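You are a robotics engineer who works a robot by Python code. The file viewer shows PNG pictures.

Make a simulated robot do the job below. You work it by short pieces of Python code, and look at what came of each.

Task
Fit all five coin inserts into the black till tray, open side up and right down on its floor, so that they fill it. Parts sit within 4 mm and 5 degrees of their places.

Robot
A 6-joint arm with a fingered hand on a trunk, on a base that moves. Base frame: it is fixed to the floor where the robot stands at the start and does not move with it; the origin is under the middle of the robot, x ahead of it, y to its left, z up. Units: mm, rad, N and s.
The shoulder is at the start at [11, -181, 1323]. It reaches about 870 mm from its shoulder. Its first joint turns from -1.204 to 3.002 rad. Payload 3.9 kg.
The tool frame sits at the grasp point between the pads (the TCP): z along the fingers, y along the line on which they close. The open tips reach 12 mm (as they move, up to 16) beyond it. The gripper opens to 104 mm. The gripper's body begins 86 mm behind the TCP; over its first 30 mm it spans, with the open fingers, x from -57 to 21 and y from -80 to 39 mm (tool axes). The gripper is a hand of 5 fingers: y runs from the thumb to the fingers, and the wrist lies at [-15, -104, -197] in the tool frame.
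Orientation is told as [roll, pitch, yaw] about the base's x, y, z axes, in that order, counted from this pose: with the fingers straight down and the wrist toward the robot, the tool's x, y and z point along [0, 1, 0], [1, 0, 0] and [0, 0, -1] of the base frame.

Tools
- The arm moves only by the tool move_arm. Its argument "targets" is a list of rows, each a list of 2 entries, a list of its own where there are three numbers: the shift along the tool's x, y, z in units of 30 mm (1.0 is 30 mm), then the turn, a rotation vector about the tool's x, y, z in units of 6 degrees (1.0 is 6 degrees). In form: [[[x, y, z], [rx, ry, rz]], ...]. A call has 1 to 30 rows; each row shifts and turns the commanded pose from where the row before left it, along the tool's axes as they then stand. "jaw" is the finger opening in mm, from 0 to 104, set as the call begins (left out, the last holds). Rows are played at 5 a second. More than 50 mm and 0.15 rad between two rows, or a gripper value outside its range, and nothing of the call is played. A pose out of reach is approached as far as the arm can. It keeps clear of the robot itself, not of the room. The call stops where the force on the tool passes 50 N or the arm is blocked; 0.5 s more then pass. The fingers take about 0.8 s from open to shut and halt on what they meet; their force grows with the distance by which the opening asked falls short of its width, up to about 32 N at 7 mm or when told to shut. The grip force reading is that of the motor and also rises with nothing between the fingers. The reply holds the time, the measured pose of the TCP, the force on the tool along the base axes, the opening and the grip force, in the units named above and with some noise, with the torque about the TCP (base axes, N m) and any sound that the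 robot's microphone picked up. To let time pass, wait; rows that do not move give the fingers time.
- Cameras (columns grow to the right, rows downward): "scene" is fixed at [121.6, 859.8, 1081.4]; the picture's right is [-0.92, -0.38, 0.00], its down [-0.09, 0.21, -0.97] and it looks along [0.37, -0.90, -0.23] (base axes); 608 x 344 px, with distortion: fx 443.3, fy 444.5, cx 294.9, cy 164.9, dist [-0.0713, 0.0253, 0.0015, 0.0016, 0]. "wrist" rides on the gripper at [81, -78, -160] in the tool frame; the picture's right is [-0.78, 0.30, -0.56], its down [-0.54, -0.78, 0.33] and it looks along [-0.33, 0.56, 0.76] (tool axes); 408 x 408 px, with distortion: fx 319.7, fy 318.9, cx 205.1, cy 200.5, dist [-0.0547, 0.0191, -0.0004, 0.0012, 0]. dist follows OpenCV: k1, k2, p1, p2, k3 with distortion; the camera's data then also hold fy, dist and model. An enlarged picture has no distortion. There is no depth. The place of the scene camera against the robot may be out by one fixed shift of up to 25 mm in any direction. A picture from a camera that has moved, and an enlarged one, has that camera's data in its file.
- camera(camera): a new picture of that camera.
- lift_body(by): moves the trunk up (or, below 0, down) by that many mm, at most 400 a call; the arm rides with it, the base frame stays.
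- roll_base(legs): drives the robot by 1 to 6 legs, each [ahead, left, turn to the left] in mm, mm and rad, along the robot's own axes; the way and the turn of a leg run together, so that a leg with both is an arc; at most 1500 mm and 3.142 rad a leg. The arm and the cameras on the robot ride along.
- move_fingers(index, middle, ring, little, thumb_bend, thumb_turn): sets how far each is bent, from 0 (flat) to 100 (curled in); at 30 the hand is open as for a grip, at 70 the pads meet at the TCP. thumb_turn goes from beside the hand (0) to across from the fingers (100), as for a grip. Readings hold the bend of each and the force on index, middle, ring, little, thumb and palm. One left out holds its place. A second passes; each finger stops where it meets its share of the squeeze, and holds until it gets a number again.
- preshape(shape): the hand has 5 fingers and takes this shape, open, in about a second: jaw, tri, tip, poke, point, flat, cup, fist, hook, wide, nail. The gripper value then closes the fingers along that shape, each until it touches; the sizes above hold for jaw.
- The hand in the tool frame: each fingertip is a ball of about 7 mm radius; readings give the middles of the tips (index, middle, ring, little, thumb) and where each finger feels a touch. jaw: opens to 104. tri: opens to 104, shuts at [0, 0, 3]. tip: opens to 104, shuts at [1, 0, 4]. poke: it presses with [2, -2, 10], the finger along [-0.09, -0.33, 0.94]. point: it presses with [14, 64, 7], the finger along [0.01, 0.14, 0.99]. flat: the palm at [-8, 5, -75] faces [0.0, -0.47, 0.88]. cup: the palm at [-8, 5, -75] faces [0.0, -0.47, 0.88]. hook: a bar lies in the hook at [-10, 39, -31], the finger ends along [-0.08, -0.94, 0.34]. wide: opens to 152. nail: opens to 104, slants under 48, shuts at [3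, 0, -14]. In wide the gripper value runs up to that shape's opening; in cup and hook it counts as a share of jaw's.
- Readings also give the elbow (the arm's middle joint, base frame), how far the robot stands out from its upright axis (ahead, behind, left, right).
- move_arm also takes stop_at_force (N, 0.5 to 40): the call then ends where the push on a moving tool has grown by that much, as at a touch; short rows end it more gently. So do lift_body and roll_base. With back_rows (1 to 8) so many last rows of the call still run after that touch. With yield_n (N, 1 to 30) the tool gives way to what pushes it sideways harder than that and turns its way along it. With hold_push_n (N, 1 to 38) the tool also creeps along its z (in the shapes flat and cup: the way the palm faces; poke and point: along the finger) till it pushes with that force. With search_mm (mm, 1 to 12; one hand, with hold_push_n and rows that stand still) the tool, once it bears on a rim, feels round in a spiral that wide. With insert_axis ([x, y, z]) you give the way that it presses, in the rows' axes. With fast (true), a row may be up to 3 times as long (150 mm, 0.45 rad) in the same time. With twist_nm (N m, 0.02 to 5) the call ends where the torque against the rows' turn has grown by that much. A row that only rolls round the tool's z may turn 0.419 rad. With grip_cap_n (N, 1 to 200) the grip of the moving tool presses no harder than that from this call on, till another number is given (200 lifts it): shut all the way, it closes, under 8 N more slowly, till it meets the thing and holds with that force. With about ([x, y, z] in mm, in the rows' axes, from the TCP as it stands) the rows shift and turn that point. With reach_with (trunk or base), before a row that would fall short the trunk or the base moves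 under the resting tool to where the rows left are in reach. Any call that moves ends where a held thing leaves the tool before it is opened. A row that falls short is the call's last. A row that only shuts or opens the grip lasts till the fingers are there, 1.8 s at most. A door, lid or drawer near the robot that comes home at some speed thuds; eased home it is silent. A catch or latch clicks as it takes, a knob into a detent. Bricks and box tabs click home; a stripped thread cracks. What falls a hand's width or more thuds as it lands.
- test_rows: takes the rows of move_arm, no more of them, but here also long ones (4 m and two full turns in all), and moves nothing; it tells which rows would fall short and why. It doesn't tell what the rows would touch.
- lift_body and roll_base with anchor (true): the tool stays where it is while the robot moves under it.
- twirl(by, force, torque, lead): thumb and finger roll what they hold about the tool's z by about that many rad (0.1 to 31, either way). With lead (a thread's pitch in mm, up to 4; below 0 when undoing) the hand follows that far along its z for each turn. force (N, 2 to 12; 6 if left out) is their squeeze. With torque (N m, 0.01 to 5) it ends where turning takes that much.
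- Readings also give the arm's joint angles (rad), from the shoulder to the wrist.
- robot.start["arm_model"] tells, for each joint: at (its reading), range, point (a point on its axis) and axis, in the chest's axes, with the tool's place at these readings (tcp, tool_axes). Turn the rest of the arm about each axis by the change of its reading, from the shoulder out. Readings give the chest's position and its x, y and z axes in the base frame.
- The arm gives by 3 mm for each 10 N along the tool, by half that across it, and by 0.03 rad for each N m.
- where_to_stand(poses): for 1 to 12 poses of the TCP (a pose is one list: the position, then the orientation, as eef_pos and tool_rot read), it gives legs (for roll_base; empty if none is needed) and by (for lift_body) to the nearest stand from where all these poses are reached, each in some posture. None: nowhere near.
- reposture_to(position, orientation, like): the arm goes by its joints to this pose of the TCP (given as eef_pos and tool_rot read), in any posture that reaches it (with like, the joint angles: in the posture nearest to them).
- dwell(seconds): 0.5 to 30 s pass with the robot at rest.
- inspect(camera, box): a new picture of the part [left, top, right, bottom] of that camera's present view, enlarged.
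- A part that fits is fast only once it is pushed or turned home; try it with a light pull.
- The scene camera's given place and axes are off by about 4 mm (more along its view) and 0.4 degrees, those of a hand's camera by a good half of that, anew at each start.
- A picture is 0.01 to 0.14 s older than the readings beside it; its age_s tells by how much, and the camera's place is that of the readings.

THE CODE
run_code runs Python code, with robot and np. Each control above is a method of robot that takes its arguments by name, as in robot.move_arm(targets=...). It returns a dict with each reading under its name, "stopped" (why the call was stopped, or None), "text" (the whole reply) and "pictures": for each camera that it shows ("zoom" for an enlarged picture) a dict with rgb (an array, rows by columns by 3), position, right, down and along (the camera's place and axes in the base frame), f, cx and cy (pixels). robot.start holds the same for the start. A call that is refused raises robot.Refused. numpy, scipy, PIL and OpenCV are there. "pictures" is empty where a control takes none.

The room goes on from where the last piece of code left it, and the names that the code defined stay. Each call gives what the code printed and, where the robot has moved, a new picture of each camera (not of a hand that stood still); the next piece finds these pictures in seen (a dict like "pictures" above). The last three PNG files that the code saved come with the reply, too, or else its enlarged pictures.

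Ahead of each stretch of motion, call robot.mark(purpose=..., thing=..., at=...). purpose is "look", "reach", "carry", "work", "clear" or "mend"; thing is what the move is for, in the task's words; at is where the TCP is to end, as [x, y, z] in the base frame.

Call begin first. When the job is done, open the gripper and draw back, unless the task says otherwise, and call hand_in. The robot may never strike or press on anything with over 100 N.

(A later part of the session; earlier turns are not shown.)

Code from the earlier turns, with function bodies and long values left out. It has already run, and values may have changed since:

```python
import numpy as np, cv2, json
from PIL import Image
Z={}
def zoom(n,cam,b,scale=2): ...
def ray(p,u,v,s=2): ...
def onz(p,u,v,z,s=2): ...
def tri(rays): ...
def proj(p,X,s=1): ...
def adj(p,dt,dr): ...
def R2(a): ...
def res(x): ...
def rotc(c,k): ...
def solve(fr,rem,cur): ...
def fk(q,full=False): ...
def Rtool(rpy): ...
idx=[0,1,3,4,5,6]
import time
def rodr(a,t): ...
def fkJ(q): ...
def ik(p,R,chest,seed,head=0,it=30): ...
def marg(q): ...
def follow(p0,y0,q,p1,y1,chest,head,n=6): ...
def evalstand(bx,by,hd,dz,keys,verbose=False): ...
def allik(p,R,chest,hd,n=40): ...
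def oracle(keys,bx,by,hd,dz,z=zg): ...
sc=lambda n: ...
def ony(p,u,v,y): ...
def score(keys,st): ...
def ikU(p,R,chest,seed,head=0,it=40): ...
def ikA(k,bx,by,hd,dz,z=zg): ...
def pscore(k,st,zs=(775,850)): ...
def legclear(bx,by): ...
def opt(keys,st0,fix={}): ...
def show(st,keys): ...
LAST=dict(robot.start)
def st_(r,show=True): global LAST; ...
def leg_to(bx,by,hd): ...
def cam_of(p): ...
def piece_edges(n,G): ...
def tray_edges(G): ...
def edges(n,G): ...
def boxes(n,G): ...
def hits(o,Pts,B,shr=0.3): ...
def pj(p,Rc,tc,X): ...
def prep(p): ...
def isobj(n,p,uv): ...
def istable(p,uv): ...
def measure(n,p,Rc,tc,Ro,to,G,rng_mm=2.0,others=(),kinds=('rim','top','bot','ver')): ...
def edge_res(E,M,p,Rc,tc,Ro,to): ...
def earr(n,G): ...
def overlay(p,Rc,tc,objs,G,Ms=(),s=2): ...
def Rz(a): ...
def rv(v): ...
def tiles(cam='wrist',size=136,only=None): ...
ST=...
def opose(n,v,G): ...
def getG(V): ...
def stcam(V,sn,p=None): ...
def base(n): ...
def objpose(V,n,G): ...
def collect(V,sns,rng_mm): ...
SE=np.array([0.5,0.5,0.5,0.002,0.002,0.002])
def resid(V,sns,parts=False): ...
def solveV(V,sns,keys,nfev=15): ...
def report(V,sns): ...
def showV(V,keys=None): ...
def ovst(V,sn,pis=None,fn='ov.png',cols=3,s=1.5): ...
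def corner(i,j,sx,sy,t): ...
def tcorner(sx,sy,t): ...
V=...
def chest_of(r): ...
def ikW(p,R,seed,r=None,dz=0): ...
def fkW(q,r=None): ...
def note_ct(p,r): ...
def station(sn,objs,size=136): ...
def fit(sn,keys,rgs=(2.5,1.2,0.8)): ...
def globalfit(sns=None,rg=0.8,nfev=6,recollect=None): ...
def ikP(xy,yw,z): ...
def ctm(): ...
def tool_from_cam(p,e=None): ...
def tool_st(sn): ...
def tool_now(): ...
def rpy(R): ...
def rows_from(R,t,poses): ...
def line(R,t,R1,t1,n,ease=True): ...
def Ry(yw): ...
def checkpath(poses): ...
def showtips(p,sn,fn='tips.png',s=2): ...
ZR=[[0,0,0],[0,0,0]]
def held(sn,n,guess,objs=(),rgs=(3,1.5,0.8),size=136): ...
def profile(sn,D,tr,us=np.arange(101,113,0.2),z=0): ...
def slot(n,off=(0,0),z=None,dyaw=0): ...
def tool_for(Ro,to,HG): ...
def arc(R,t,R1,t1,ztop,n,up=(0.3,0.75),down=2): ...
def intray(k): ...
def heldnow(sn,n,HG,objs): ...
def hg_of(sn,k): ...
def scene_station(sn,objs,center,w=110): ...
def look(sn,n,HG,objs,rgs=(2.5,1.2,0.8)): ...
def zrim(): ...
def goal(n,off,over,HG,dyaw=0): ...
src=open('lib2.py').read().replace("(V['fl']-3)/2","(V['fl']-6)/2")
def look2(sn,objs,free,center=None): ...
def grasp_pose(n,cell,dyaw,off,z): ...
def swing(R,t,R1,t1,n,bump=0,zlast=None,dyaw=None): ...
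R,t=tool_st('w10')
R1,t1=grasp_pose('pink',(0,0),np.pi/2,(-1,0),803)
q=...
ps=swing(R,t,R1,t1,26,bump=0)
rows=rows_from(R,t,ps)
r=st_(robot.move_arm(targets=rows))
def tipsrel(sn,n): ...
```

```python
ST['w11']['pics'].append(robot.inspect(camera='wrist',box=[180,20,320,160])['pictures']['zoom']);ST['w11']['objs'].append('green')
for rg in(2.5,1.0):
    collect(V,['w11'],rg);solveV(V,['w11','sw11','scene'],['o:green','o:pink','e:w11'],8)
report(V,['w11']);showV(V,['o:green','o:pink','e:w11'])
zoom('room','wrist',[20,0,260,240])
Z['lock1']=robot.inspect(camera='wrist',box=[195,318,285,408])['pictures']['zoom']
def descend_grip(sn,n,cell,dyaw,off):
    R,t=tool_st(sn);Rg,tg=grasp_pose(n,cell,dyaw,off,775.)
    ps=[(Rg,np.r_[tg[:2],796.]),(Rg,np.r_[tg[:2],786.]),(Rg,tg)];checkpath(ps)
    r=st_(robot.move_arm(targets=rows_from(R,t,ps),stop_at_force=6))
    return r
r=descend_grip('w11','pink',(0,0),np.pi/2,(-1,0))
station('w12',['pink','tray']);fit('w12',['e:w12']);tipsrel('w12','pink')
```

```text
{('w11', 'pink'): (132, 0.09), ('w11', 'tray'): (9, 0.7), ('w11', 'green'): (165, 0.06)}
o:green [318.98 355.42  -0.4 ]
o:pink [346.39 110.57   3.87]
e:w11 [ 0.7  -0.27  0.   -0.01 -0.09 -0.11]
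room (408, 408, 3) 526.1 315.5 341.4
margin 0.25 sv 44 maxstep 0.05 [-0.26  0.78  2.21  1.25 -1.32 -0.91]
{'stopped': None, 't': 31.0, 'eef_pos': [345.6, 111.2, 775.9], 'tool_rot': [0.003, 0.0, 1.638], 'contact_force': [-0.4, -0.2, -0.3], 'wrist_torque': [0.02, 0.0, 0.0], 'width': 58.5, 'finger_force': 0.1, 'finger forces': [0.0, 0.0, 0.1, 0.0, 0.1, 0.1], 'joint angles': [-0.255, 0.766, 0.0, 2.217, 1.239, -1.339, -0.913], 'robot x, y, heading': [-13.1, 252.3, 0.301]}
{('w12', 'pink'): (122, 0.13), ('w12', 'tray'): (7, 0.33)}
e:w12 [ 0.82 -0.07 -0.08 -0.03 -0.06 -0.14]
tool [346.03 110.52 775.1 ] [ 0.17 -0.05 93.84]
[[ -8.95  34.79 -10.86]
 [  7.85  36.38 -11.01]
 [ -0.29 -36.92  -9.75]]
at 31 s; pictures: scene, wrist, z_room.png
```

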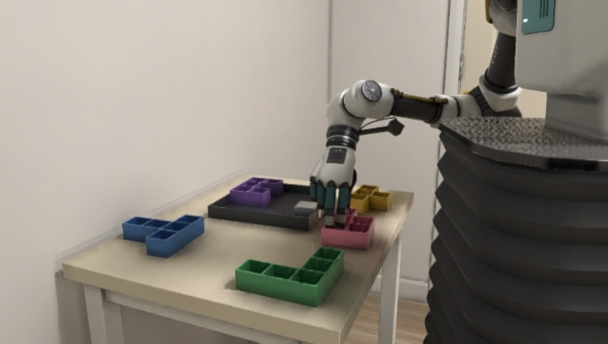

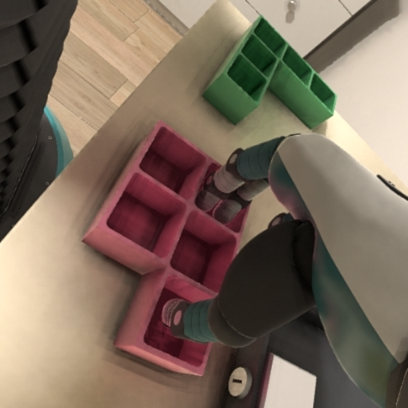

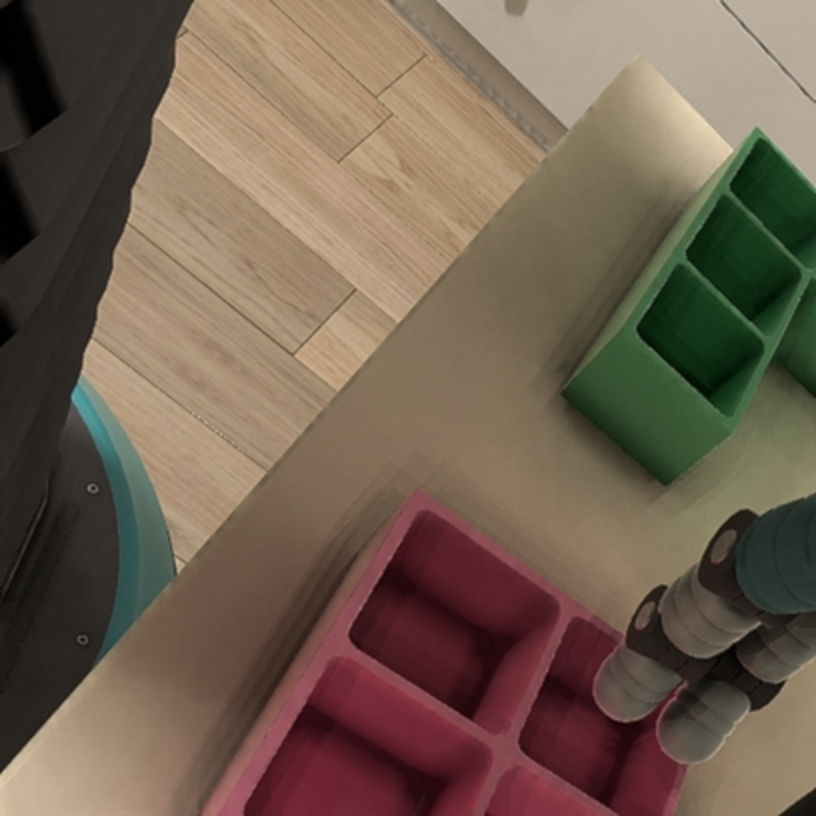

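```python
print('cabinet',onz(Z['room'],392,5,0),onz(Z['room'],545,155,0))
r=st_(robot.move_arm(targets=[ZR],jaw=0,grip_cap_n=18));print(r['fingertips'],r.get('touch'))
HG=held('w13','pink',objpose(V,'pink',getG(V)),['green'])
R,t=tool_st('w13');R1,t1=goal('pink',(0.3,0.3),17,HG)
ps=arc(R,t,R1,t1,824,14);checkpath(ps);rows=rows_from(R,t,ps)
print(np.linalg.norm(np.array(rows)[:,1],axis=1).max()*np.radians(6),t1);print(robot.test_rows(targets=rows)['text'])
Image.fromarray(Z['lock1']['rgb']).save('s.png')
```

```text
cabinet [ -87.8  1427.15   -0.  ] [ 184.02 1421.3     0.  ]
{'stopped': None, 't': 32.6, 'eef_pos': [345.6, 111.0, 775.8], 'tool_rot': [0.003, 0.0, 1.638], 'contact_force': [0.7, 0.3, 0.6], 'wrist_torque': [-0.01, 0.06, 0.03], 'width': 37.9, 'finger_force': 17.9, 'finger forces': [8.7, 8.8, 0.0, 0.0, 17.5, 0.0], 'joint angles': [-0.255, 0.766, 0.0, 2.217, 1.239, -1.339, -0.913], 'robot x, y, heading': [-13.1, 252.3, 0.301]}
[[8.6, 26.7, 4.4], [-9.1, 25.4, 3.6], [-25.1, -6.9, -59.9], [-36.1, -6.8, -67.0], [0.4, -27.5, 2.4]] [[9.4, 21.5, 3.8], [-8.6, 21.2, 4.4], None, None, [-0.3, -24.0, 3.4]]
{('w13', 'pink@w13'): (116, 0.08), ('w13', 'green'): (150, 0.06)}
o:pink@w13 [346.53 109.18   3.84 782.13   0.35  -0.28]
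e:w13 [ 0.56 -0.21  0.05 -0.04 -0.07 -0.19]
tool [345.83 110.02 775.13] [ 0.16  0.01 93.78] in hand [-0.62 -0.88 -7.  ] [-0.63 -0.1  89.94]
margin 0.20 sv 34 maxstep 0.12 [ 0.2   0.37  1.86  0.19 -1.38  0.34]
0.14048664496052737 [560.84  68.1  819.49]
every row is in reach
fingertips at the last pose, as now bent (base frame): [[587.0, 79.0, 816.0], [588.0, 61.0, 816.0], [556.0, 43.0, 880.0], [557.0, 32.0, 886.0], [533.0, 67.0, 817.0]]
at 33 s; pictures: scene, wrist, s.png
```

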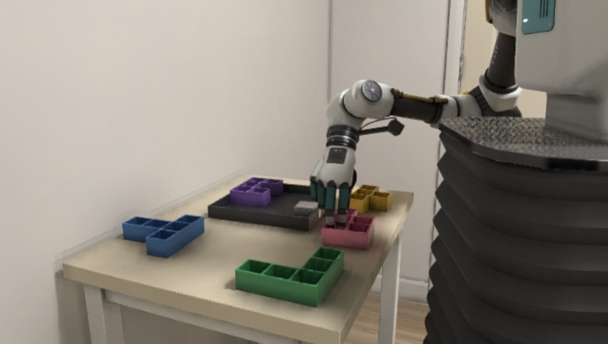

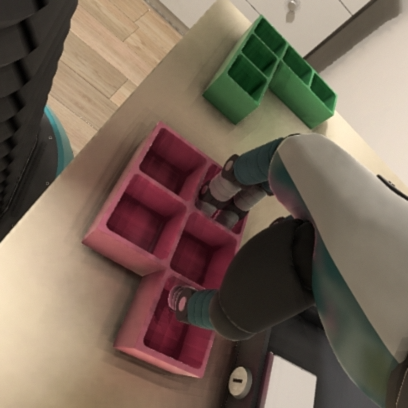

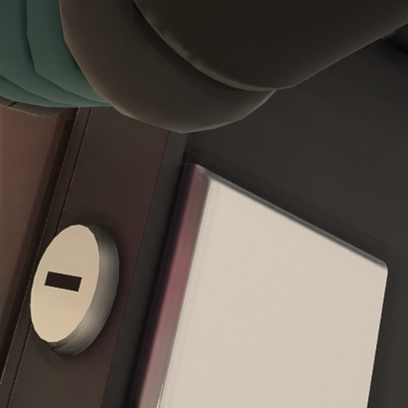

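```python
robot.mark(purpose='carry',thing='pink coin insert',at=[float(t1[0]),float(t1[1]),781.])
r=st_(robot.move_arm(targets=rows));print(r['fingertips'],r.get('touch'))
HG=look('w14','pink',HG,['tray','purple@in']);ovst(V,'w14',s=1);ovst(V,'sw14',cols=1,s=2,fn='ov2.png')
```

```text
{'stopped': None, 't': 37.0, 'eef_pos': [561.5, 68.1, 820.6], 'tool_rot': [-0.001, 0.009, 0.057], 'contact_force': [-0.1, -1.1, -0.6], 'wrist_torque': [0.0, 0.01, 0.04], 'width': 37.2, 'finger_force': 17.8, 'finger forces': [8.6, 9.1, 0.0, 0.0, 17.8, 0.0], 'joint angles': [0.201, 0.358, 0.0, 1.869, 0.173, -1.395, 0.332], 'robot x, y, heading': [-13.1, 252.3, 0.301]}
[[8.6, 26.7, 4.4], [-9.1, 25.4, 3.6], [-25.9, -5.1, -66.3], [-37.2, -6.4, -70.4], [0.4, -27.5, 2.4]] [[8.9, 20.8, 3.5], [-8.9, 21.2, 4.2], None, None, [-0.4, -24.2, 3.2]]
pink@w14 bottom off [-0.53 -1.07] over rim 16.5 tilt/yaw [-1.52  0.55 -0.38]
{('w14', 'pink@w14'): (116, 0.06), ('w14', 'purple@in'): (33, 0.07), ('w14', 'tray'): (5, 0.15), ('sw14', 'pink@w14'): (156, 0.07), ('sw14', 'tray'): (51, 0.07), ('sw14', 'purple@in'): (2, 0.13)}
e:w14 [ 0.01 -0.27  0.5  -0.1  -0.01 -0.12]
pink@w14 bottom off [-0.46 -0.93] over rim 16.6 tilt/yaw [-1.45  0.63 -0.41]
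in hand [-0.2  -0.98 -6.78] [ 0.04 -1.37  0.19]
at 37 s; pictures: scene, wrist, ov.png, ov2.png
```

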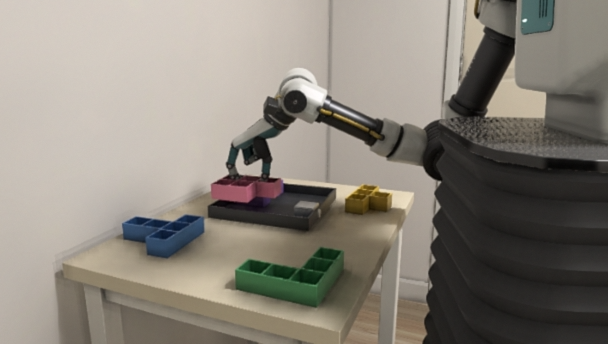

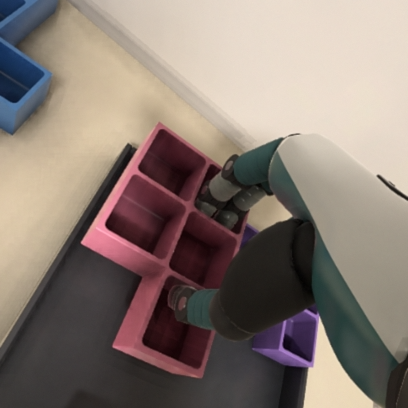

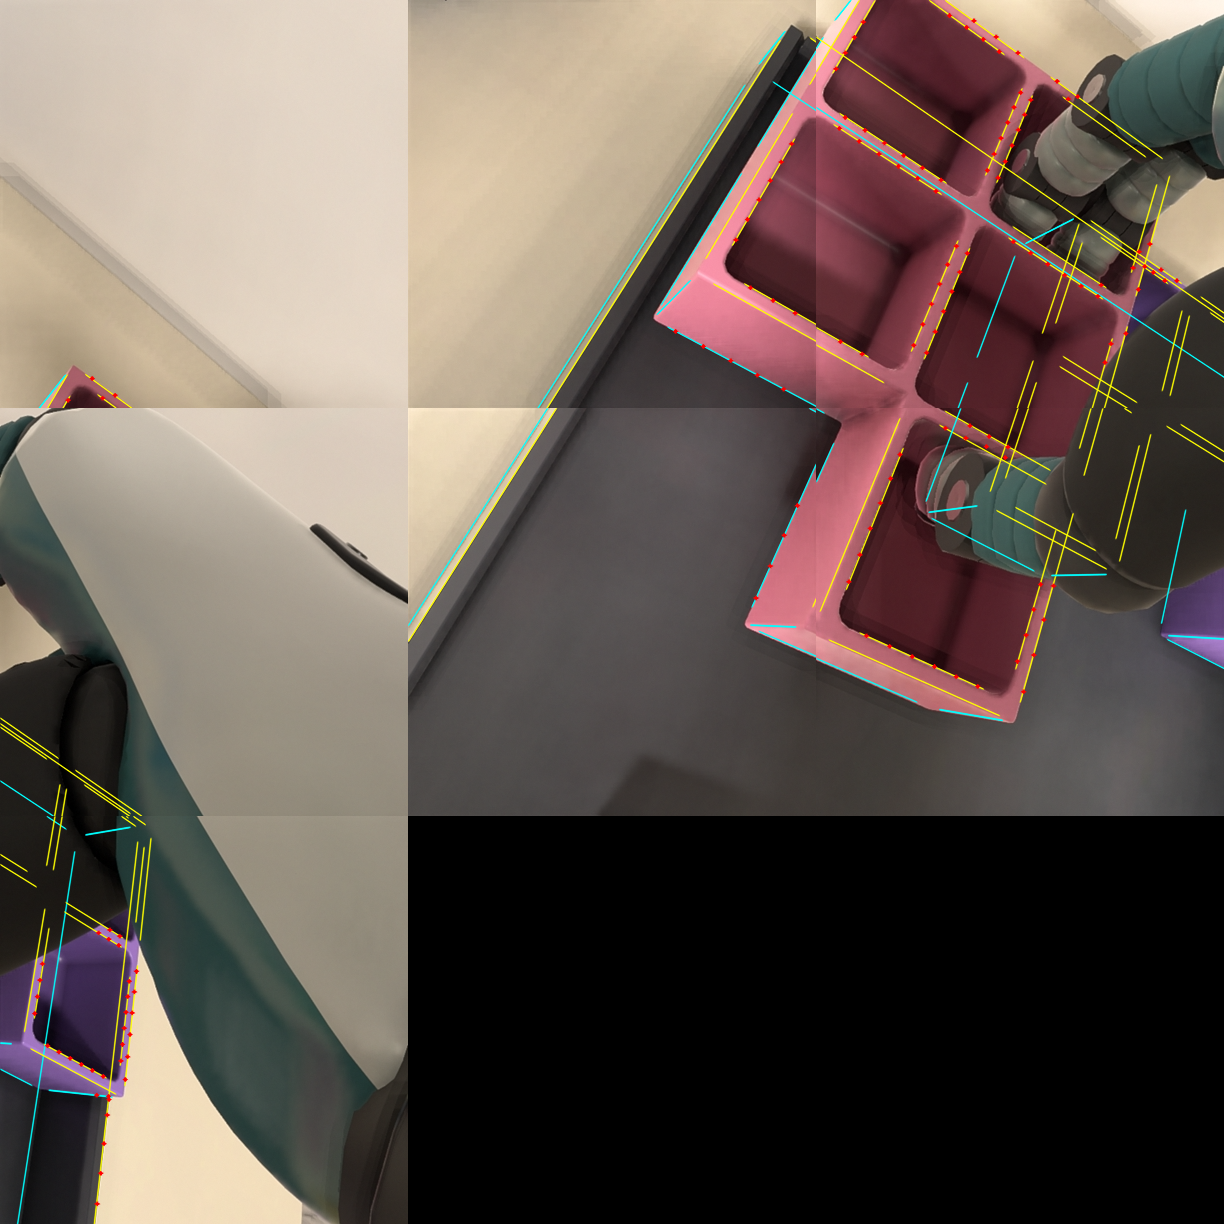

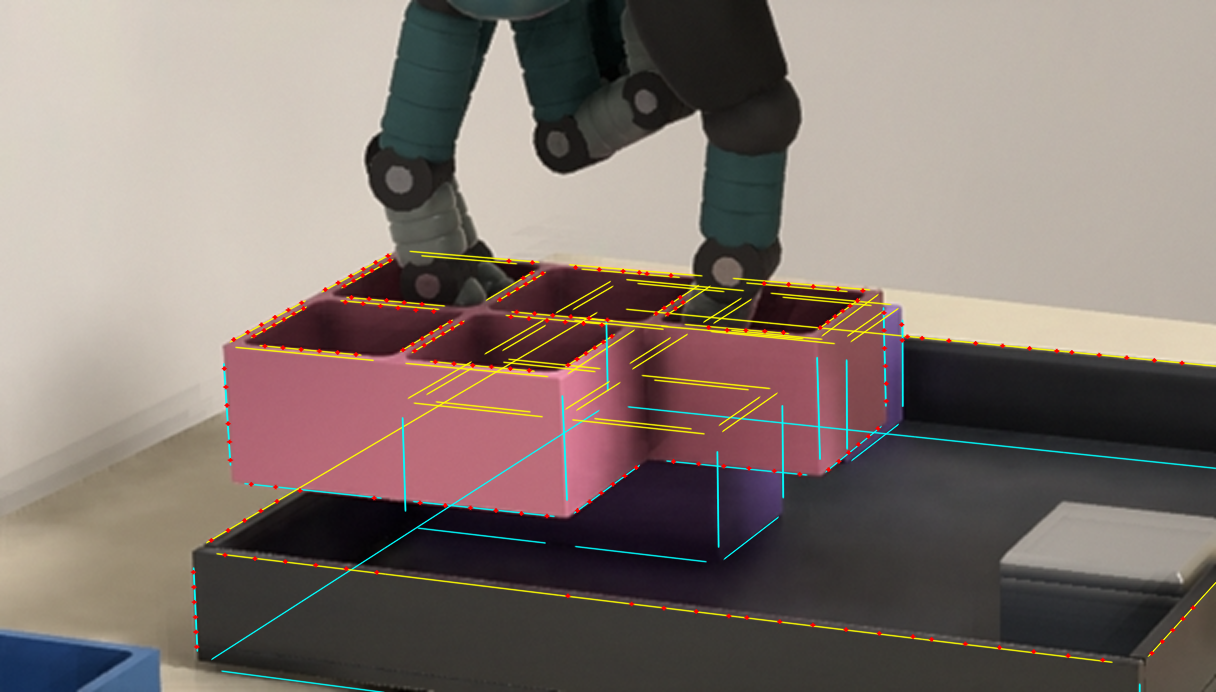

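```python
src=open('lib1.py').read().replace("if near and (n!='tray' or vd@D<0.1): continue","if near and n!='tray': continue");open('lib1.py','w').write(src);exec(src)
lib6=r'''
def sres(V,sn):
    G=getG(V);s=ST[sn];Rc,tc=stcam(V,sn);OP={};EA={};r=[];w=[]
    for pi,n,M in s.get('M',[]):
        b=base(n)
        if b not in EA:EA[b]=earrc(b,G)
        if n not in OP:OP[n]=objpose(V,n,G)
        r.append(edge_res(EA[b],M,s['pics'][pi],Rc,tc,*OP[n])/0.25)
    ne=sum(len(a) for a in r)
    for p,n,f,uv,sg in s.get('pts',[]):
        X=f(G)
        if n is not None: Ro,to=objpose(V,n,G);X=Ro@X+to
        r.append((pj(p,Rc,tc,X)-((np.array(uv)+0.5)/2-0.5))/sg)
    return (np.concatenate(r) if r else np.zeros(0)),ne
_EC={}
def earrc(b,G):
    k=(b,)+tuple(G[x] for x in('c','g','ao','ai','h','W','H'))
    if k not in _EC:
        if len(_EC)>3000:_EC.clear()
        _EC[k]=earr(b,G)
    return _EC[k]
def gn(sns,keys,it=5):
    off={};N=0
    for k in keys:off[k]=N;N+=len(V[k])
    for _ in range(it):
        A=np.zeros((N,N));b=np.zeros(N)
        for sn in sns:
            s=ST[sn];r0,ne=sres(V,sn)
            if not len(r0):continue
            ks=[k for k in['G','fl','cs' if s['cam']=='s' else 'cw','e:'+sn]+['o:'+n for n in s['objs']] if k in off]
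            cols=[];J=[]
            for k in ks:
                for i in range(len(V[k])):
                    W=dict(V);W[k]=V[k].copy();W[k][i]+=1e-5;J.append((sres(W,sn)[0]-r0)/1e-5);cols.append(off[k]+i)
            if not J:continue
            J=np.array(J).T;w=np.ones(len(r0));w[:ne]=0.36/(1+r0[:ne]**2)
            A[np.ix_(cols,cols)]+=J.T@(J*w[:,None]);b[cols]+=J.T@(w*r0)
        for k in keys:
            sg=SE if k[:2]=='e:' else dict(cs=np.array([15,15,15,.006,.006,.006]),cw=np.array([2.5,2.5,2.5,.004,.004,.004]),fl=np.array([2.])).get(k)
            ii=np.arange(off[k],off[k]+len(V[k]))
            if sg is not None:A[ii,ii]+=1/sg**2;b[ii]+=(V[k]-(6 if k=='fl' else 0))/sg**2
            else:A[ii,ii]+=1e-3
        d=-np.linalg.solve(A,b)
        for k in keys:V[k]=V[k]+d[off[k]:off[k]+len(V[k])]
    C=np.linalg.inv(A);return {k:np.sqrt(np.diag(C))[off[k]:off[k]+len(V[k])] for k in keys}
def globalfit(recollect=(),rg=0.8,it=5):
    sns=list(ST);collect(V,recollect,rg)
    keys=['G','cs','cw','fl']+['e:'+s for s in sns if ST[s]['cam']=='w']+sorted({'o:'+n for s in sns for n in ST[s]['objs']})
    sd=gn(sns,keys,it);showV(V,['G','cs','cw','fl']+[k for k in keys if k[:2]=='o:' and len(V[k])==3]);return sd
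'''
open('lib6.py','w').write(lib6);exec(lib6)
t=time.time();sd=globalfit(recollect=['w1','w11','w12','w14','sw14'],rg=1.0);print(time.time()-t)
sd=globalfit(recollect=['w11','w12','w14'],rg=0.7,it=3);report(V,['w1','w11','w12','w13','w14','sw14']);intray('pink@w14');intray('purple@in');print(sd['G'],sd['cw'])
```

```text
G [ 41.87   0.69  17.54  19.52  31.56 750.06 110.14  27.52]
cs [  2.99  17.59 -11.88  -0.21   0.11  -0.22]
cw [-0.6   3.52 -0.12 -0.14 -0.1   0.03]
fl [5.84]
o:green [318.43 355.84  -0.38]
o:blue [604.28 268.67   3.88]
o:pink [345.9  110.67   3.88]
o:yellow [348.1  -73.47  -3.87]
o:purple [ 553.68 -137.59    3.96]
o:tray [520.18  22.64   3.32]
o:purple@in [606.87 -14.59 -86.66]
7.964470863342285
G [ 41.86   0.69  17.54  19.52  31.55 750.1  110.13  27.49]
cs [  3.    17.39 -12.01  -0.21   0.11  -0.22]
cw [-0.56  3.5  -0.09 -0.14 -0.1   0.02]
fl [5.82]
o:green [318.41 355.82  -0.36]
o:blue [604.23 268.63   3.88]
o:pink [345.92 110.72   3.89]
o:yellow [348.13 -73.42  -3.86]
o:purple [ 553.7  -137.6     3.97]
o:tray [520.2   22.6    3.33]
o:purple@in [606.88 -14.61 -86.65]
{('w1', 'blue'): (159, 0.14), ('w1', 'tray'): (55, 0.03), ('w1', 'purple'): (70, 0.05), ('w11', 'pink'): (134, 0.08), ('w11', 'tray'): (4, 0.2), ('w11', 'green'): (163, 0.06), ('w12', 'pink'): (119, 0.1), ('w12', 'tray'): (7, 0.22), ('w13', 'pink@w13'): (116, 0.08), ('w13', 'green'): (150, 0.06), ('w14', 'pink@w14'): (116, 0.06), ('w14', 'tray'): (26, 0.03), ('w14', 'purple@in'): (33, 0.04), ('sw14', 'pink@w14'): (156, 0.07), ('sw14', 'tray'): (51, 0.05), ('sw14', 'purple@in'): (2, 0.07)}
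pink@w14 bottom off [-0.46 -0.76] over rim 16.6 tilt/yaw [-1.44  0.61 -0.37]
purple@in bottom off [ 0.65 -0.33] over rim -21.7 tilt/yaw [0.   0.   0.02]
[0.05 0.03 0.03 0.03 0.06 1.29 0.13 0.08] [0.75 0.5  0.98 0.   0.   0.  ]
at 37 s; pictures: none, as the robot has not moved
```

```python
HG=hg_of('w14','pink@w14');R,t=tool_st('w14')
ps=[goal('pink',(0.3,0.4),13,HG),goal('pink',(0.3,0.4),8,HG),goal('pink',(0.3,0.4),3,HG)]
r=st_(robot.move_arm(targets=rows_from(R,t,ps),stop_at_force=4))
HG=look('w15','pink',HG,['tray','purple@in'])
Image.fromarray(ST['sw15']['pics'][0]['rgb']).save('s.png')
```

```text
{'stopped': None, 't': 38.0, 'eef_pos': [561.5, 69.6, 806.6], 'tool_rot': [0.028, -0.003, 0.065], 'contact_force': [0.2, 1.1, -1.0], 'wrist_torque': [-0.05, 0.0, 0.01], 'width': 37.2, 'finger_force': 17.5, 'finger forces': [8.5, 9.1, 0.1, 0.0, 17.7, 0.1], 'joint angles': [0.176, 0.365, 0.0, 1.85, 0.199, -1.332, 0.339], 'robot x, y, heading': [-13.1, 252.3, 0.301]}
pink@w15 bottom off [0.02 1.58] over rim 3.4 tilt/yaw [-0.03 -0.22  0.16]
{('w15', 'pink@w15'): (116, 0.07), ('w15', 'tray'): (25, 0.05), ('w15', 'purple@in'): (27, 0.03), ('sw15', 'pink@w15'): (159, 0.06), ('sw15', 'tray'): (51, 0.05), ('sw15', 'purple@in'): (36, 0.25)}
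e:w15 [ 1.07 -0.42  0.49 -0.09 -0.11  0.07]
pink@w15 bottom off [0.09 1.7 ] over rim 3.6 tilt/yaw [0.12 0.01 0.07]
in hand [-0.64 -1.38 -6.52] [ 0.22 -1.41  0.29]
at 38 s; pictures: scene, wrist, s.png
```

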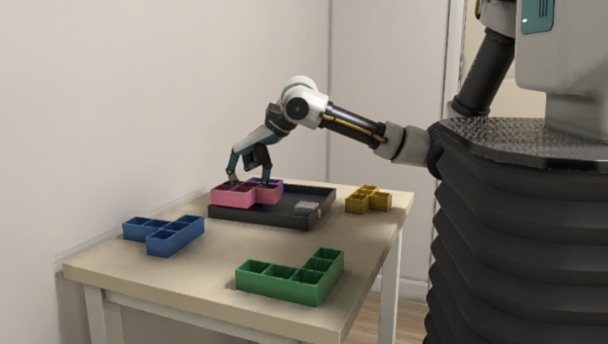

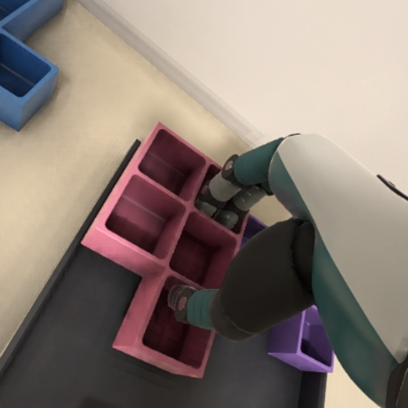

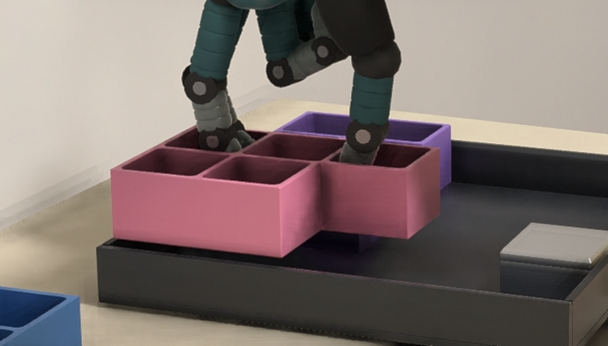

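```python
def insert(sn,n,off,HG,first=0.5,F=4,end=-24.5):
    R,t=tool_st(sn);R1,t1=goal(n,off,first,HG);R2_,t2=goal(n,off,end,HG)
    ps=[(R1,t1)]+line(R1,t1,R2_,t2,6,False)
    return st_(robot.move_arm(targets=rows_from(R,t,ps),stop_at_force=F))
r=insert('w15','pink',(0.4,0.5),HG)
HG=look('w16','pink',HG,['tray','purple@in'])
Image.fromarray(ST['sw16']['pics'][0]['rgb']).save('s.png')
```

```text
{'stopped': "stopped in row 7: the force on the tool changed by as much as was asked; the commanded pose now lies on the row's line, as far along as the tool got", 't': 40.3, 'eef_pos': [561.9, 69.2, 780.3], 'tool_rot': [0.028, -0.005, 0.065], 'contact_force': [-0.1, 0.6, -0.4], 'wrist_torque': [-0.04, 0.0, 0.01], 'width': 37.2, 'finger_force': 17.7, 'finger forces': [8.9, 9.2, 0.0, 0.1, 17.8, 0.0], 'joint angles': [0.159, 0.347, 0.0, 1.789, 0.185, -1.253, 0.326], 'robot x, y, heading': [-13.1, 252.3, 0.301]}
pink@w16 bottom off [ 0.87 -0.5 ] over rim -21.7 tilt/yaw [-0.28 -0.17  0.21]
{('w16', 'pink@w16'): (108, 0.07), ('w16', 'tray'): (21, 0.05), ('w16', 'purple@in'): (16, 0.11), ('sw16', 'pink@w16'): (128, 0.06), ('sw16', 'tray'): (40, 0.02), ('sw16', 'purple@in'): (58, 0.21)}
e:w16 [ 0.01 -0.73  0.12 -0.06  0.02 -0.06]
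pink@w16 bottom off [ 0.97 -0.36] over rim -21.7 tilt/yaw [-0.08 -0.06  0.19]
in hand [-0.76 -1.39 -6.56] [ 0.08 -1.62  0.13]
at 40 s; pictures: scene, wrist, s.png
```

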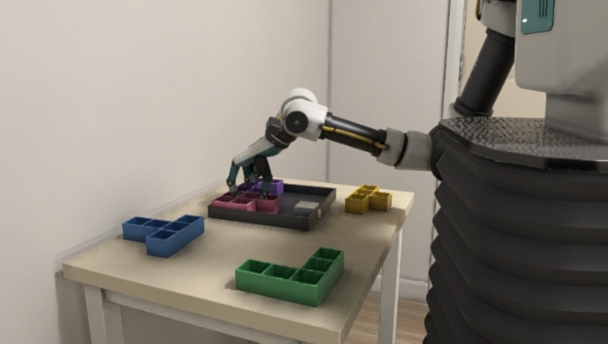

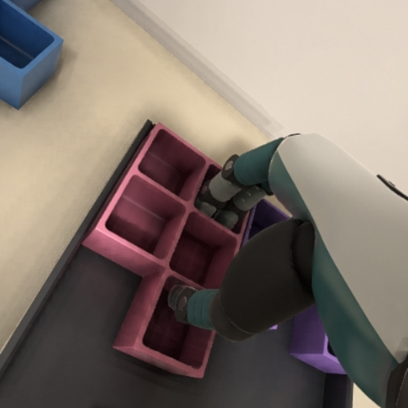

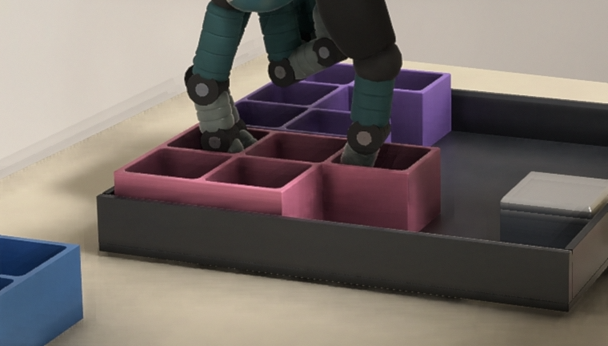

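```python
def release(sn,n,h=38):
    R,t=tool_st(sn)
    robot.mark(purpose='clear',thing=n+' coin insert',at=[float(t[0]),float(t[1]),float(t[2]+h)])
    ps=[(R,t),(R,t+[0,0,8]),(R,t+[0,0,22]),(R,t+[0,0,h])]
    r=st_(robot.move_arm(targets=rows_from(R,t,ps),jaw=58));print(r['fingertips'])
    V['o:'+n+'@in']=V['o:'+n+'@'+sn][:3].copy()
release('w16','pink')
look2('w17',['pink@in','purple@in','tray','blue'],['pink@in'],[540,20,780]);intray('purple@in')
R,t=tool_st('w17');R1,t1=grasp_pose('blue',(0,0),np.pi/2,(0,0),803)
ps=swing(R,t,R1,t1,14);checkpath(ps);rows=rows_from(R,t,ps)
print(np.linalg.norm(np.array(rows)[:,1],axis=1).max()*np.radians(6),t1);print(robot.test_rows(targets=rows+[[[0,0,1],[0,0,0]]])['text'])
Image.fromarray(ST['sw17']['pics'][0]['rgb']).save('s.png')
```

```text
{'stopped': None, 't': 42.1, 'eef_pos': [562.7, 66.7, 817.9], 'tool_rot': [0.028, -0.005, 0.065], 'contact_force': [0.7, -0.1, -0.1], 'wrist_torque': [-0.05, -0.06, -0.01], 'width': 58.0, 'finger_force': 0.1, 'finger forces': [0.0, 0.1, 0.0, 0.1, 0.0, 0.0], 'joint angles': [0.187, 0.384, 0.0, 1.871, 0.215, -1.36, 0.349], 'robot x, y, heading': [-13.1, 252.3, 0.301]}
[[9.0, 36.7, 4.4], [-7.9, 35.5, 3.6], [-24.8, -6.9, -56.4], [-36.9, -9.0, -62.2], [-0.4, -36.7, 3.0]]
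{('w17', 'blue'): (39, 0.1), ('w17', 'pink@in'): (126, 0.06), ('w17', 'tray'): (24, 0.09), ('w17', 'purple@in'): (54, 0.07), ('sw17', 'pink@in'): (151, 0.12), ('sw17', 'purple@in'): (95, 0.26), ('sw17', 'tray'): (64, 0.03), ('sw17', 'blue'): (14, 0.14)}
o:pink@in [560.04  66.54 -86.42]
e:w17 [-0.06 -0.99  0.09  0.03  0.06  0.01]
pink@in bottom off [ 0.47 -0.32] over rim -21.7 tilt/yaw [0.   0.   0.24]
purple@in bottom off [ 0.65 -0.33] over rim -21.7 tilt/yaw [0.   0.   0.02]
margin 0.35 sv 67 maxstep 0.13 [ 0.83  0.09  1.04  0.7  -1.65 -1.27]
0.13166239196642932 [604.23 268.63 803.  ]
every row is in reach
fingertips at the last pose, as now bent (base frame): [[594.0, 305.0, 770.0], [611.0, 306.0, 770.0], [630.0, 264.0, 830.0], [642.0, 263.0, 836.0], [607.0, 232.0, 771.0]]
at 42 s; pictures: scene, wrist, s.png
```

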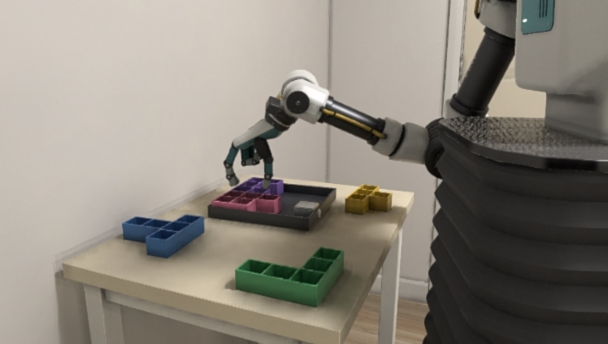

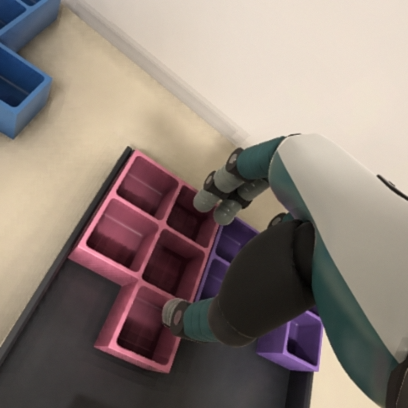

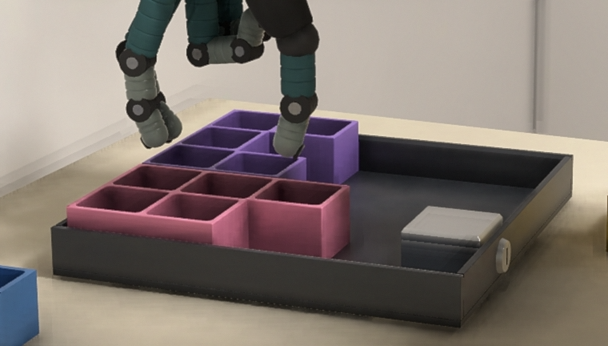

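```python
robot.mark(purpose='reach',thing='blue coin insert',at=[float(t1[0]),float(t1[1]),775.])
r=st_(robot.move_arm(targets=rows));print(r['fingertips'])
look2('w18',['blue'],['blue'],[604,268,780]);ovst(V,'w18',s=1);tipsrel('w18','blue')
```

```text
{'stopped': None, 't': 45.3, 'eef_pos': [605.1, 269.7, 804.0], 'tool_rot': [0.003, -0.002, 1.642], 'contact_force': [0.0, -0.2, 0.1], 'wrist_torque': [0.01, 0.02, 0.03], 'width': 58.0, 'finger_force': 0.2, 'finger forces': [0.1, 0.1, 0.0, 0.1, 0.1, 0.1], 'joint angles': [0.822, 0.084, 0.0, 1.051, 0.696, -1.656, -1.269], 'robot x, y, heading': [-13.1, 252.3, 0.301]}
[[9.0, 36.7, 4.4], [-7.9, 35.5, 3.6], [-25.3, -7.0, -55.1], [-36.9, -9.0, -62.2], [-0.4, -36.7, 3.0]]
{('w18', 'blue'): (115, 0.1), ('sw18', 'blue'): (172, 0.14)}
o:blue [604.23 268.92   3.87]
e:w18 [-0.28  0.21 -0.87 -0.05  0.11  0.03]
tool [603.71 269.47 804.03] [ 0.21 -0.14 93.99]
[[ -9.57  37.27  18.1 ]
 [  7.33  36.11  18.84]
 [ -0.02 -36.11  19.29]]
at 45 s; pictures: scene, wrist, ov.png
```

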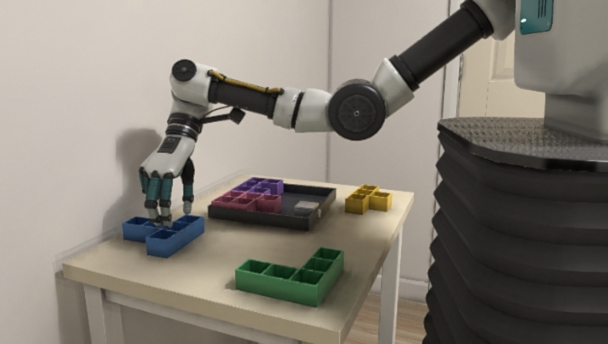

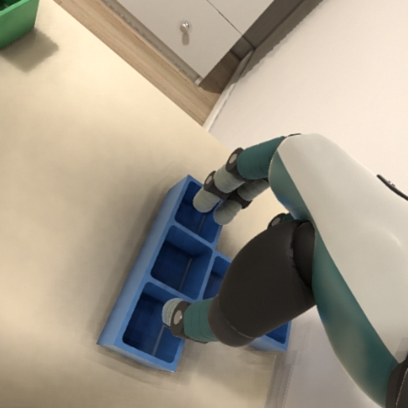

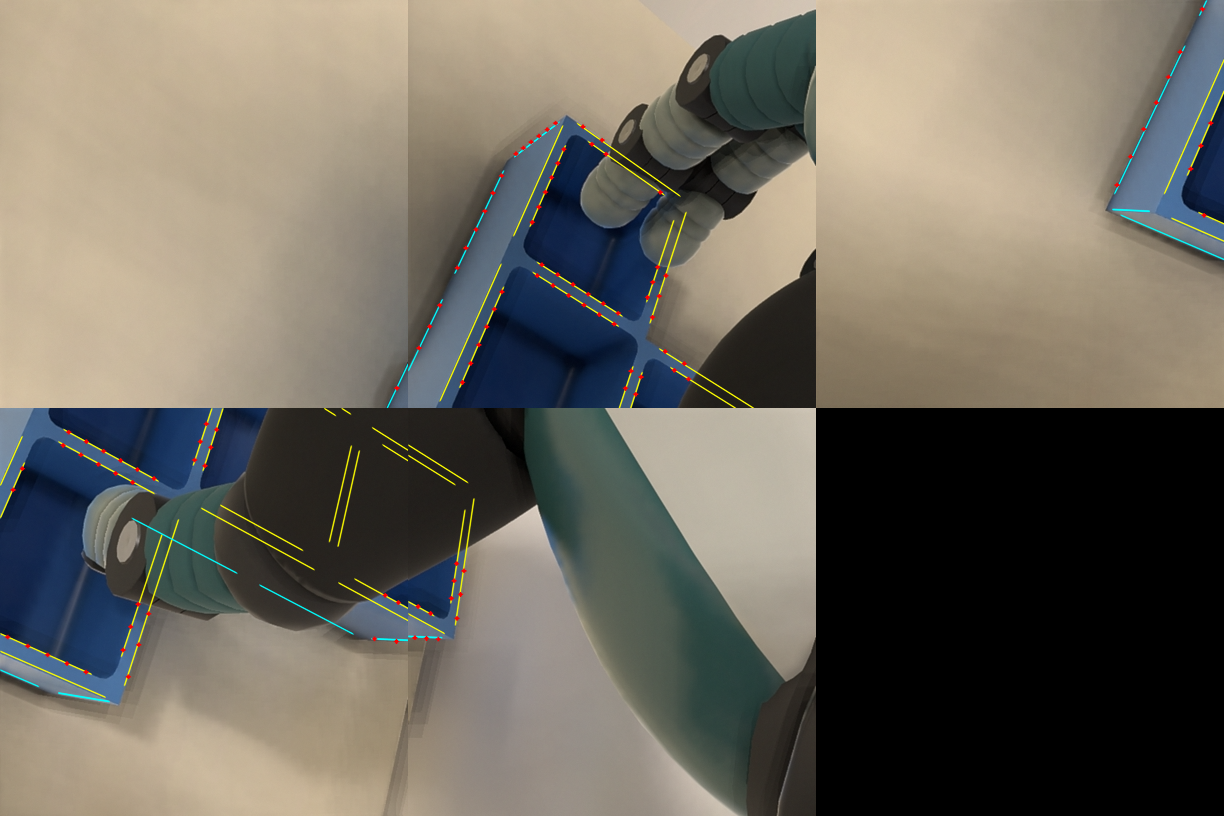

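```python
r=descend_grip('w18','blue',(0,0),np.pi/2,(0.3,0))
look2('w19',['blue'],['blue'],[604,268,780]);tipsrel('w19','blue')
if r['stopped'] is None and abs(r['eef_pos'][2]-775)<3:
    r=st_(robot.move_arm(targets=[ZR],jaw=0,grip_cap_n=20));print(r['fingertips'],r.get('touch'))
    HG=held('w20','blue',objpose(V,'blue',getG(V)))
Image.fromarray(ST['sw19']['pics'][0]['rgb']).save('s.png')
```

```text
margin 0.37 sv 59 maxstep 0.04 [ 0.83  0.09  0.95  0.7  -1.59 -1.33]
{'stopped': None, 't': 46.9, 'eef_pos': [605.0, 269.7, 776.5], 'tool_rot': [0.001, 0.005, 1.64], 'contact_force': [-0.6, -0.3, -0.1], 'wrist_torque': [-0.02, 0.02, -0.01], 'width': 58.0, 'finger_force': 0.0, 'finger forces': [0.0, 0.0, 0.0, 0.0, 0.1, 0.0], 'joint angles': [0.827, 0.079, 0.0, 0.948, 0.682, -1.58, -1.328], 'robot x, y, heading': [-13.1, 252.3, 0.301]}
{('w19', 'blue'): (108, 0.1), ('sw19', 'blue'): (136, 0.17)}
o:blue [604.22 268.97   3.88]
e:w19 [-0.28  0.2  -0.36  0.03  0.03  0.02]
tool [604.55 269.19 775.06] [ 0.1   0.3  93.91]
[[ -8.68  36.88 -11.17]
 [  8.22  35.69 -10.39]
 [  0.76 -36.52  -9.4 ]]
{'stopped': None, 't': 48.4, 'eef_pos': [605.0, 269.7, 776.4], 'tool_rot': [0.001, 0.005, 1.638], 'contact_force': [-0.1, 0.9, -0.1], 'wrist_torque': [0.0, 0.01, 0.02], 'width': 37.6, 'finger_force': 19.8, 'finger forces': [10.0, 9.5, 0.0, 0.0, 19.4, 0.0], 'joint angles': [0.827, 0.079, 0.0, 0.949, 0.682, -1.58, -1.328], 'robot x, y, heading': [-13.1, 252.3, 0.301]}
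[[8.1, 25.7, 4.4], [-8.1, 25.4, 4.5], [-24.7, -7.5, -60.8], [-36.5, -7.7, -66.2], [0.4, -28.1, 2.6]] [[8.2, 21.2, 4.1], [-8.0, 21.3, 4.2], None, None, [0.0, -23.9, 2.4]]
{('w20', 'blue@w20'): (102, 0.11)}
o:blue@w20 [604.78 267.27   4.22 782.37  -0.22   0.15]
tool [604.84 268.99 775.45] [ 0.05  0.29 93.86] in hand [ 0.18 -1.74 -6.92] [ 0.02  0.16 89.64]
at 48 s; pictures: scene, wrist, s.png
```

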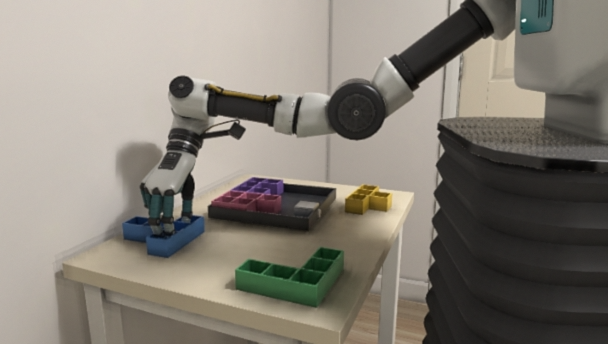

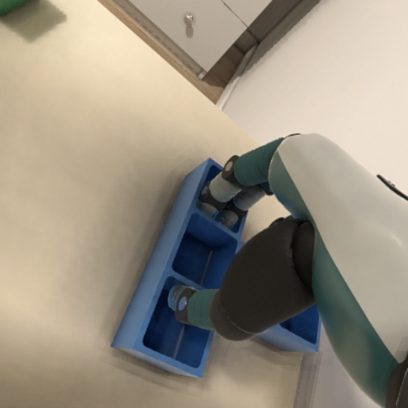

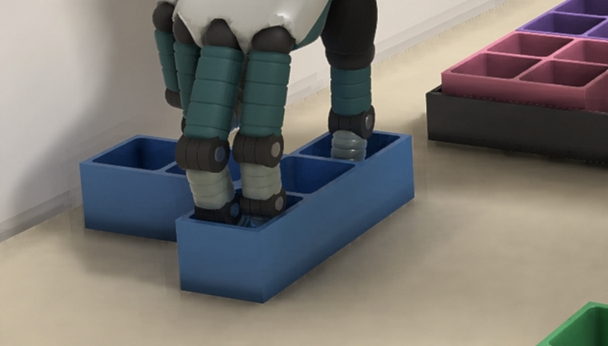

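```python
def rayV(sn,p,u,v,s=1):
    Rc,tc=stcam(V,sn,p);u=(u+0.5)/s-0.5;v=(v+0.5)/s-0.5;d=Rc@np.array([(u-p['cx'])/p['f'],(v-p['cy'])/p['f'],1]);return tc,d/np.linalg.norm(d)
Rt_,tt_=objpose(V,'tray',getG(V))
X,e=tri([rayV('w11',Z['lock1'],388,268),rayV('scene',Z['tray'],799,368,2)]);print(Rt_.T@(X-tt_),e)
p=robot.inspect(camera='scene',box=[270,185,370,242])['pictures']['zoom'];Z['lockS']=p
def drawbox(im,sn,p,lo,hi,s):
    Rc,tc=stcam(V,sn,p);C=np.array([[x,y,z] for x in(lo[0],hi[0]) for y in(lo[1],hi[1]) for z in(lo[2],hi[2])]);uv=(pj(p,Rc,tc,C@Rt_.T+tt_)+0.5)*s-0.5
    for a in range(8):
        for b in(1,2,4):
            if not a&b:cv2.line(im,tuple((uv[a]*8).astype(int).tolist()),tuple((uv[a|b]*8).astype(int).tolist()),(255,255,0),1,cv2.LINE_AA,3)
c=getG(V)['c'];lo=[-2.5*c+0.7,0.5*c+0.7,-21.7];hi=[-1.5*c-0.7,1.5*c-0.7,3.0]
for nm,sn,p,s in[('a.png','scene',Z['lockS'],3),('b.png','w11',Z['lock1'],2)]:
    im=cv2.resize((255*(p['rgb']/255.)**0.7).astype(np.uint8),None,fx=s,fy=s,interpolation=cv2.INTER_CUBIC).copy();drawbox(im,sn,p,lo,hi,s);Image.fromarray(im[:,:1300]).save(nm)
R,t=tool_st('w20');R1,t1=goal('blue',(0,0.2),19,HG)
ps=arc(R,t,R1,t1,828,14);checkpath(ps);rows=rows_from(R,t,ps)
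print(np.linalg.norm(np.array(rows)[:,1],axis=1).max()*np.radians(6),t1);print(robot.test_rows(targets=rows+[[[0,0,1.5],[0,0,0]]])['text'])
```

```text
[-63.18  62.76   2.26] [np.float64(0.35164091863955965), np.float64(0.35164091863941327)]
margin 0.30 sv 64 maxstep 0.14 [ 0.    0.21  2.15  0.01 -1.48  0.33]
0.141049006475552 [475.27 103.84 821.22]
every row is in reach
fingertips at the last pose, as now bent (base frame): [[501.0, 113.0, 770.0], [502.0, 97.0, 770.0], [470.0, 79.0, 835.0], [469.0, 68.0, 840.0], [448.0, 103.0, 771.0]]
at 48 s; pictures: scene, wrist, a.png, b.png
```

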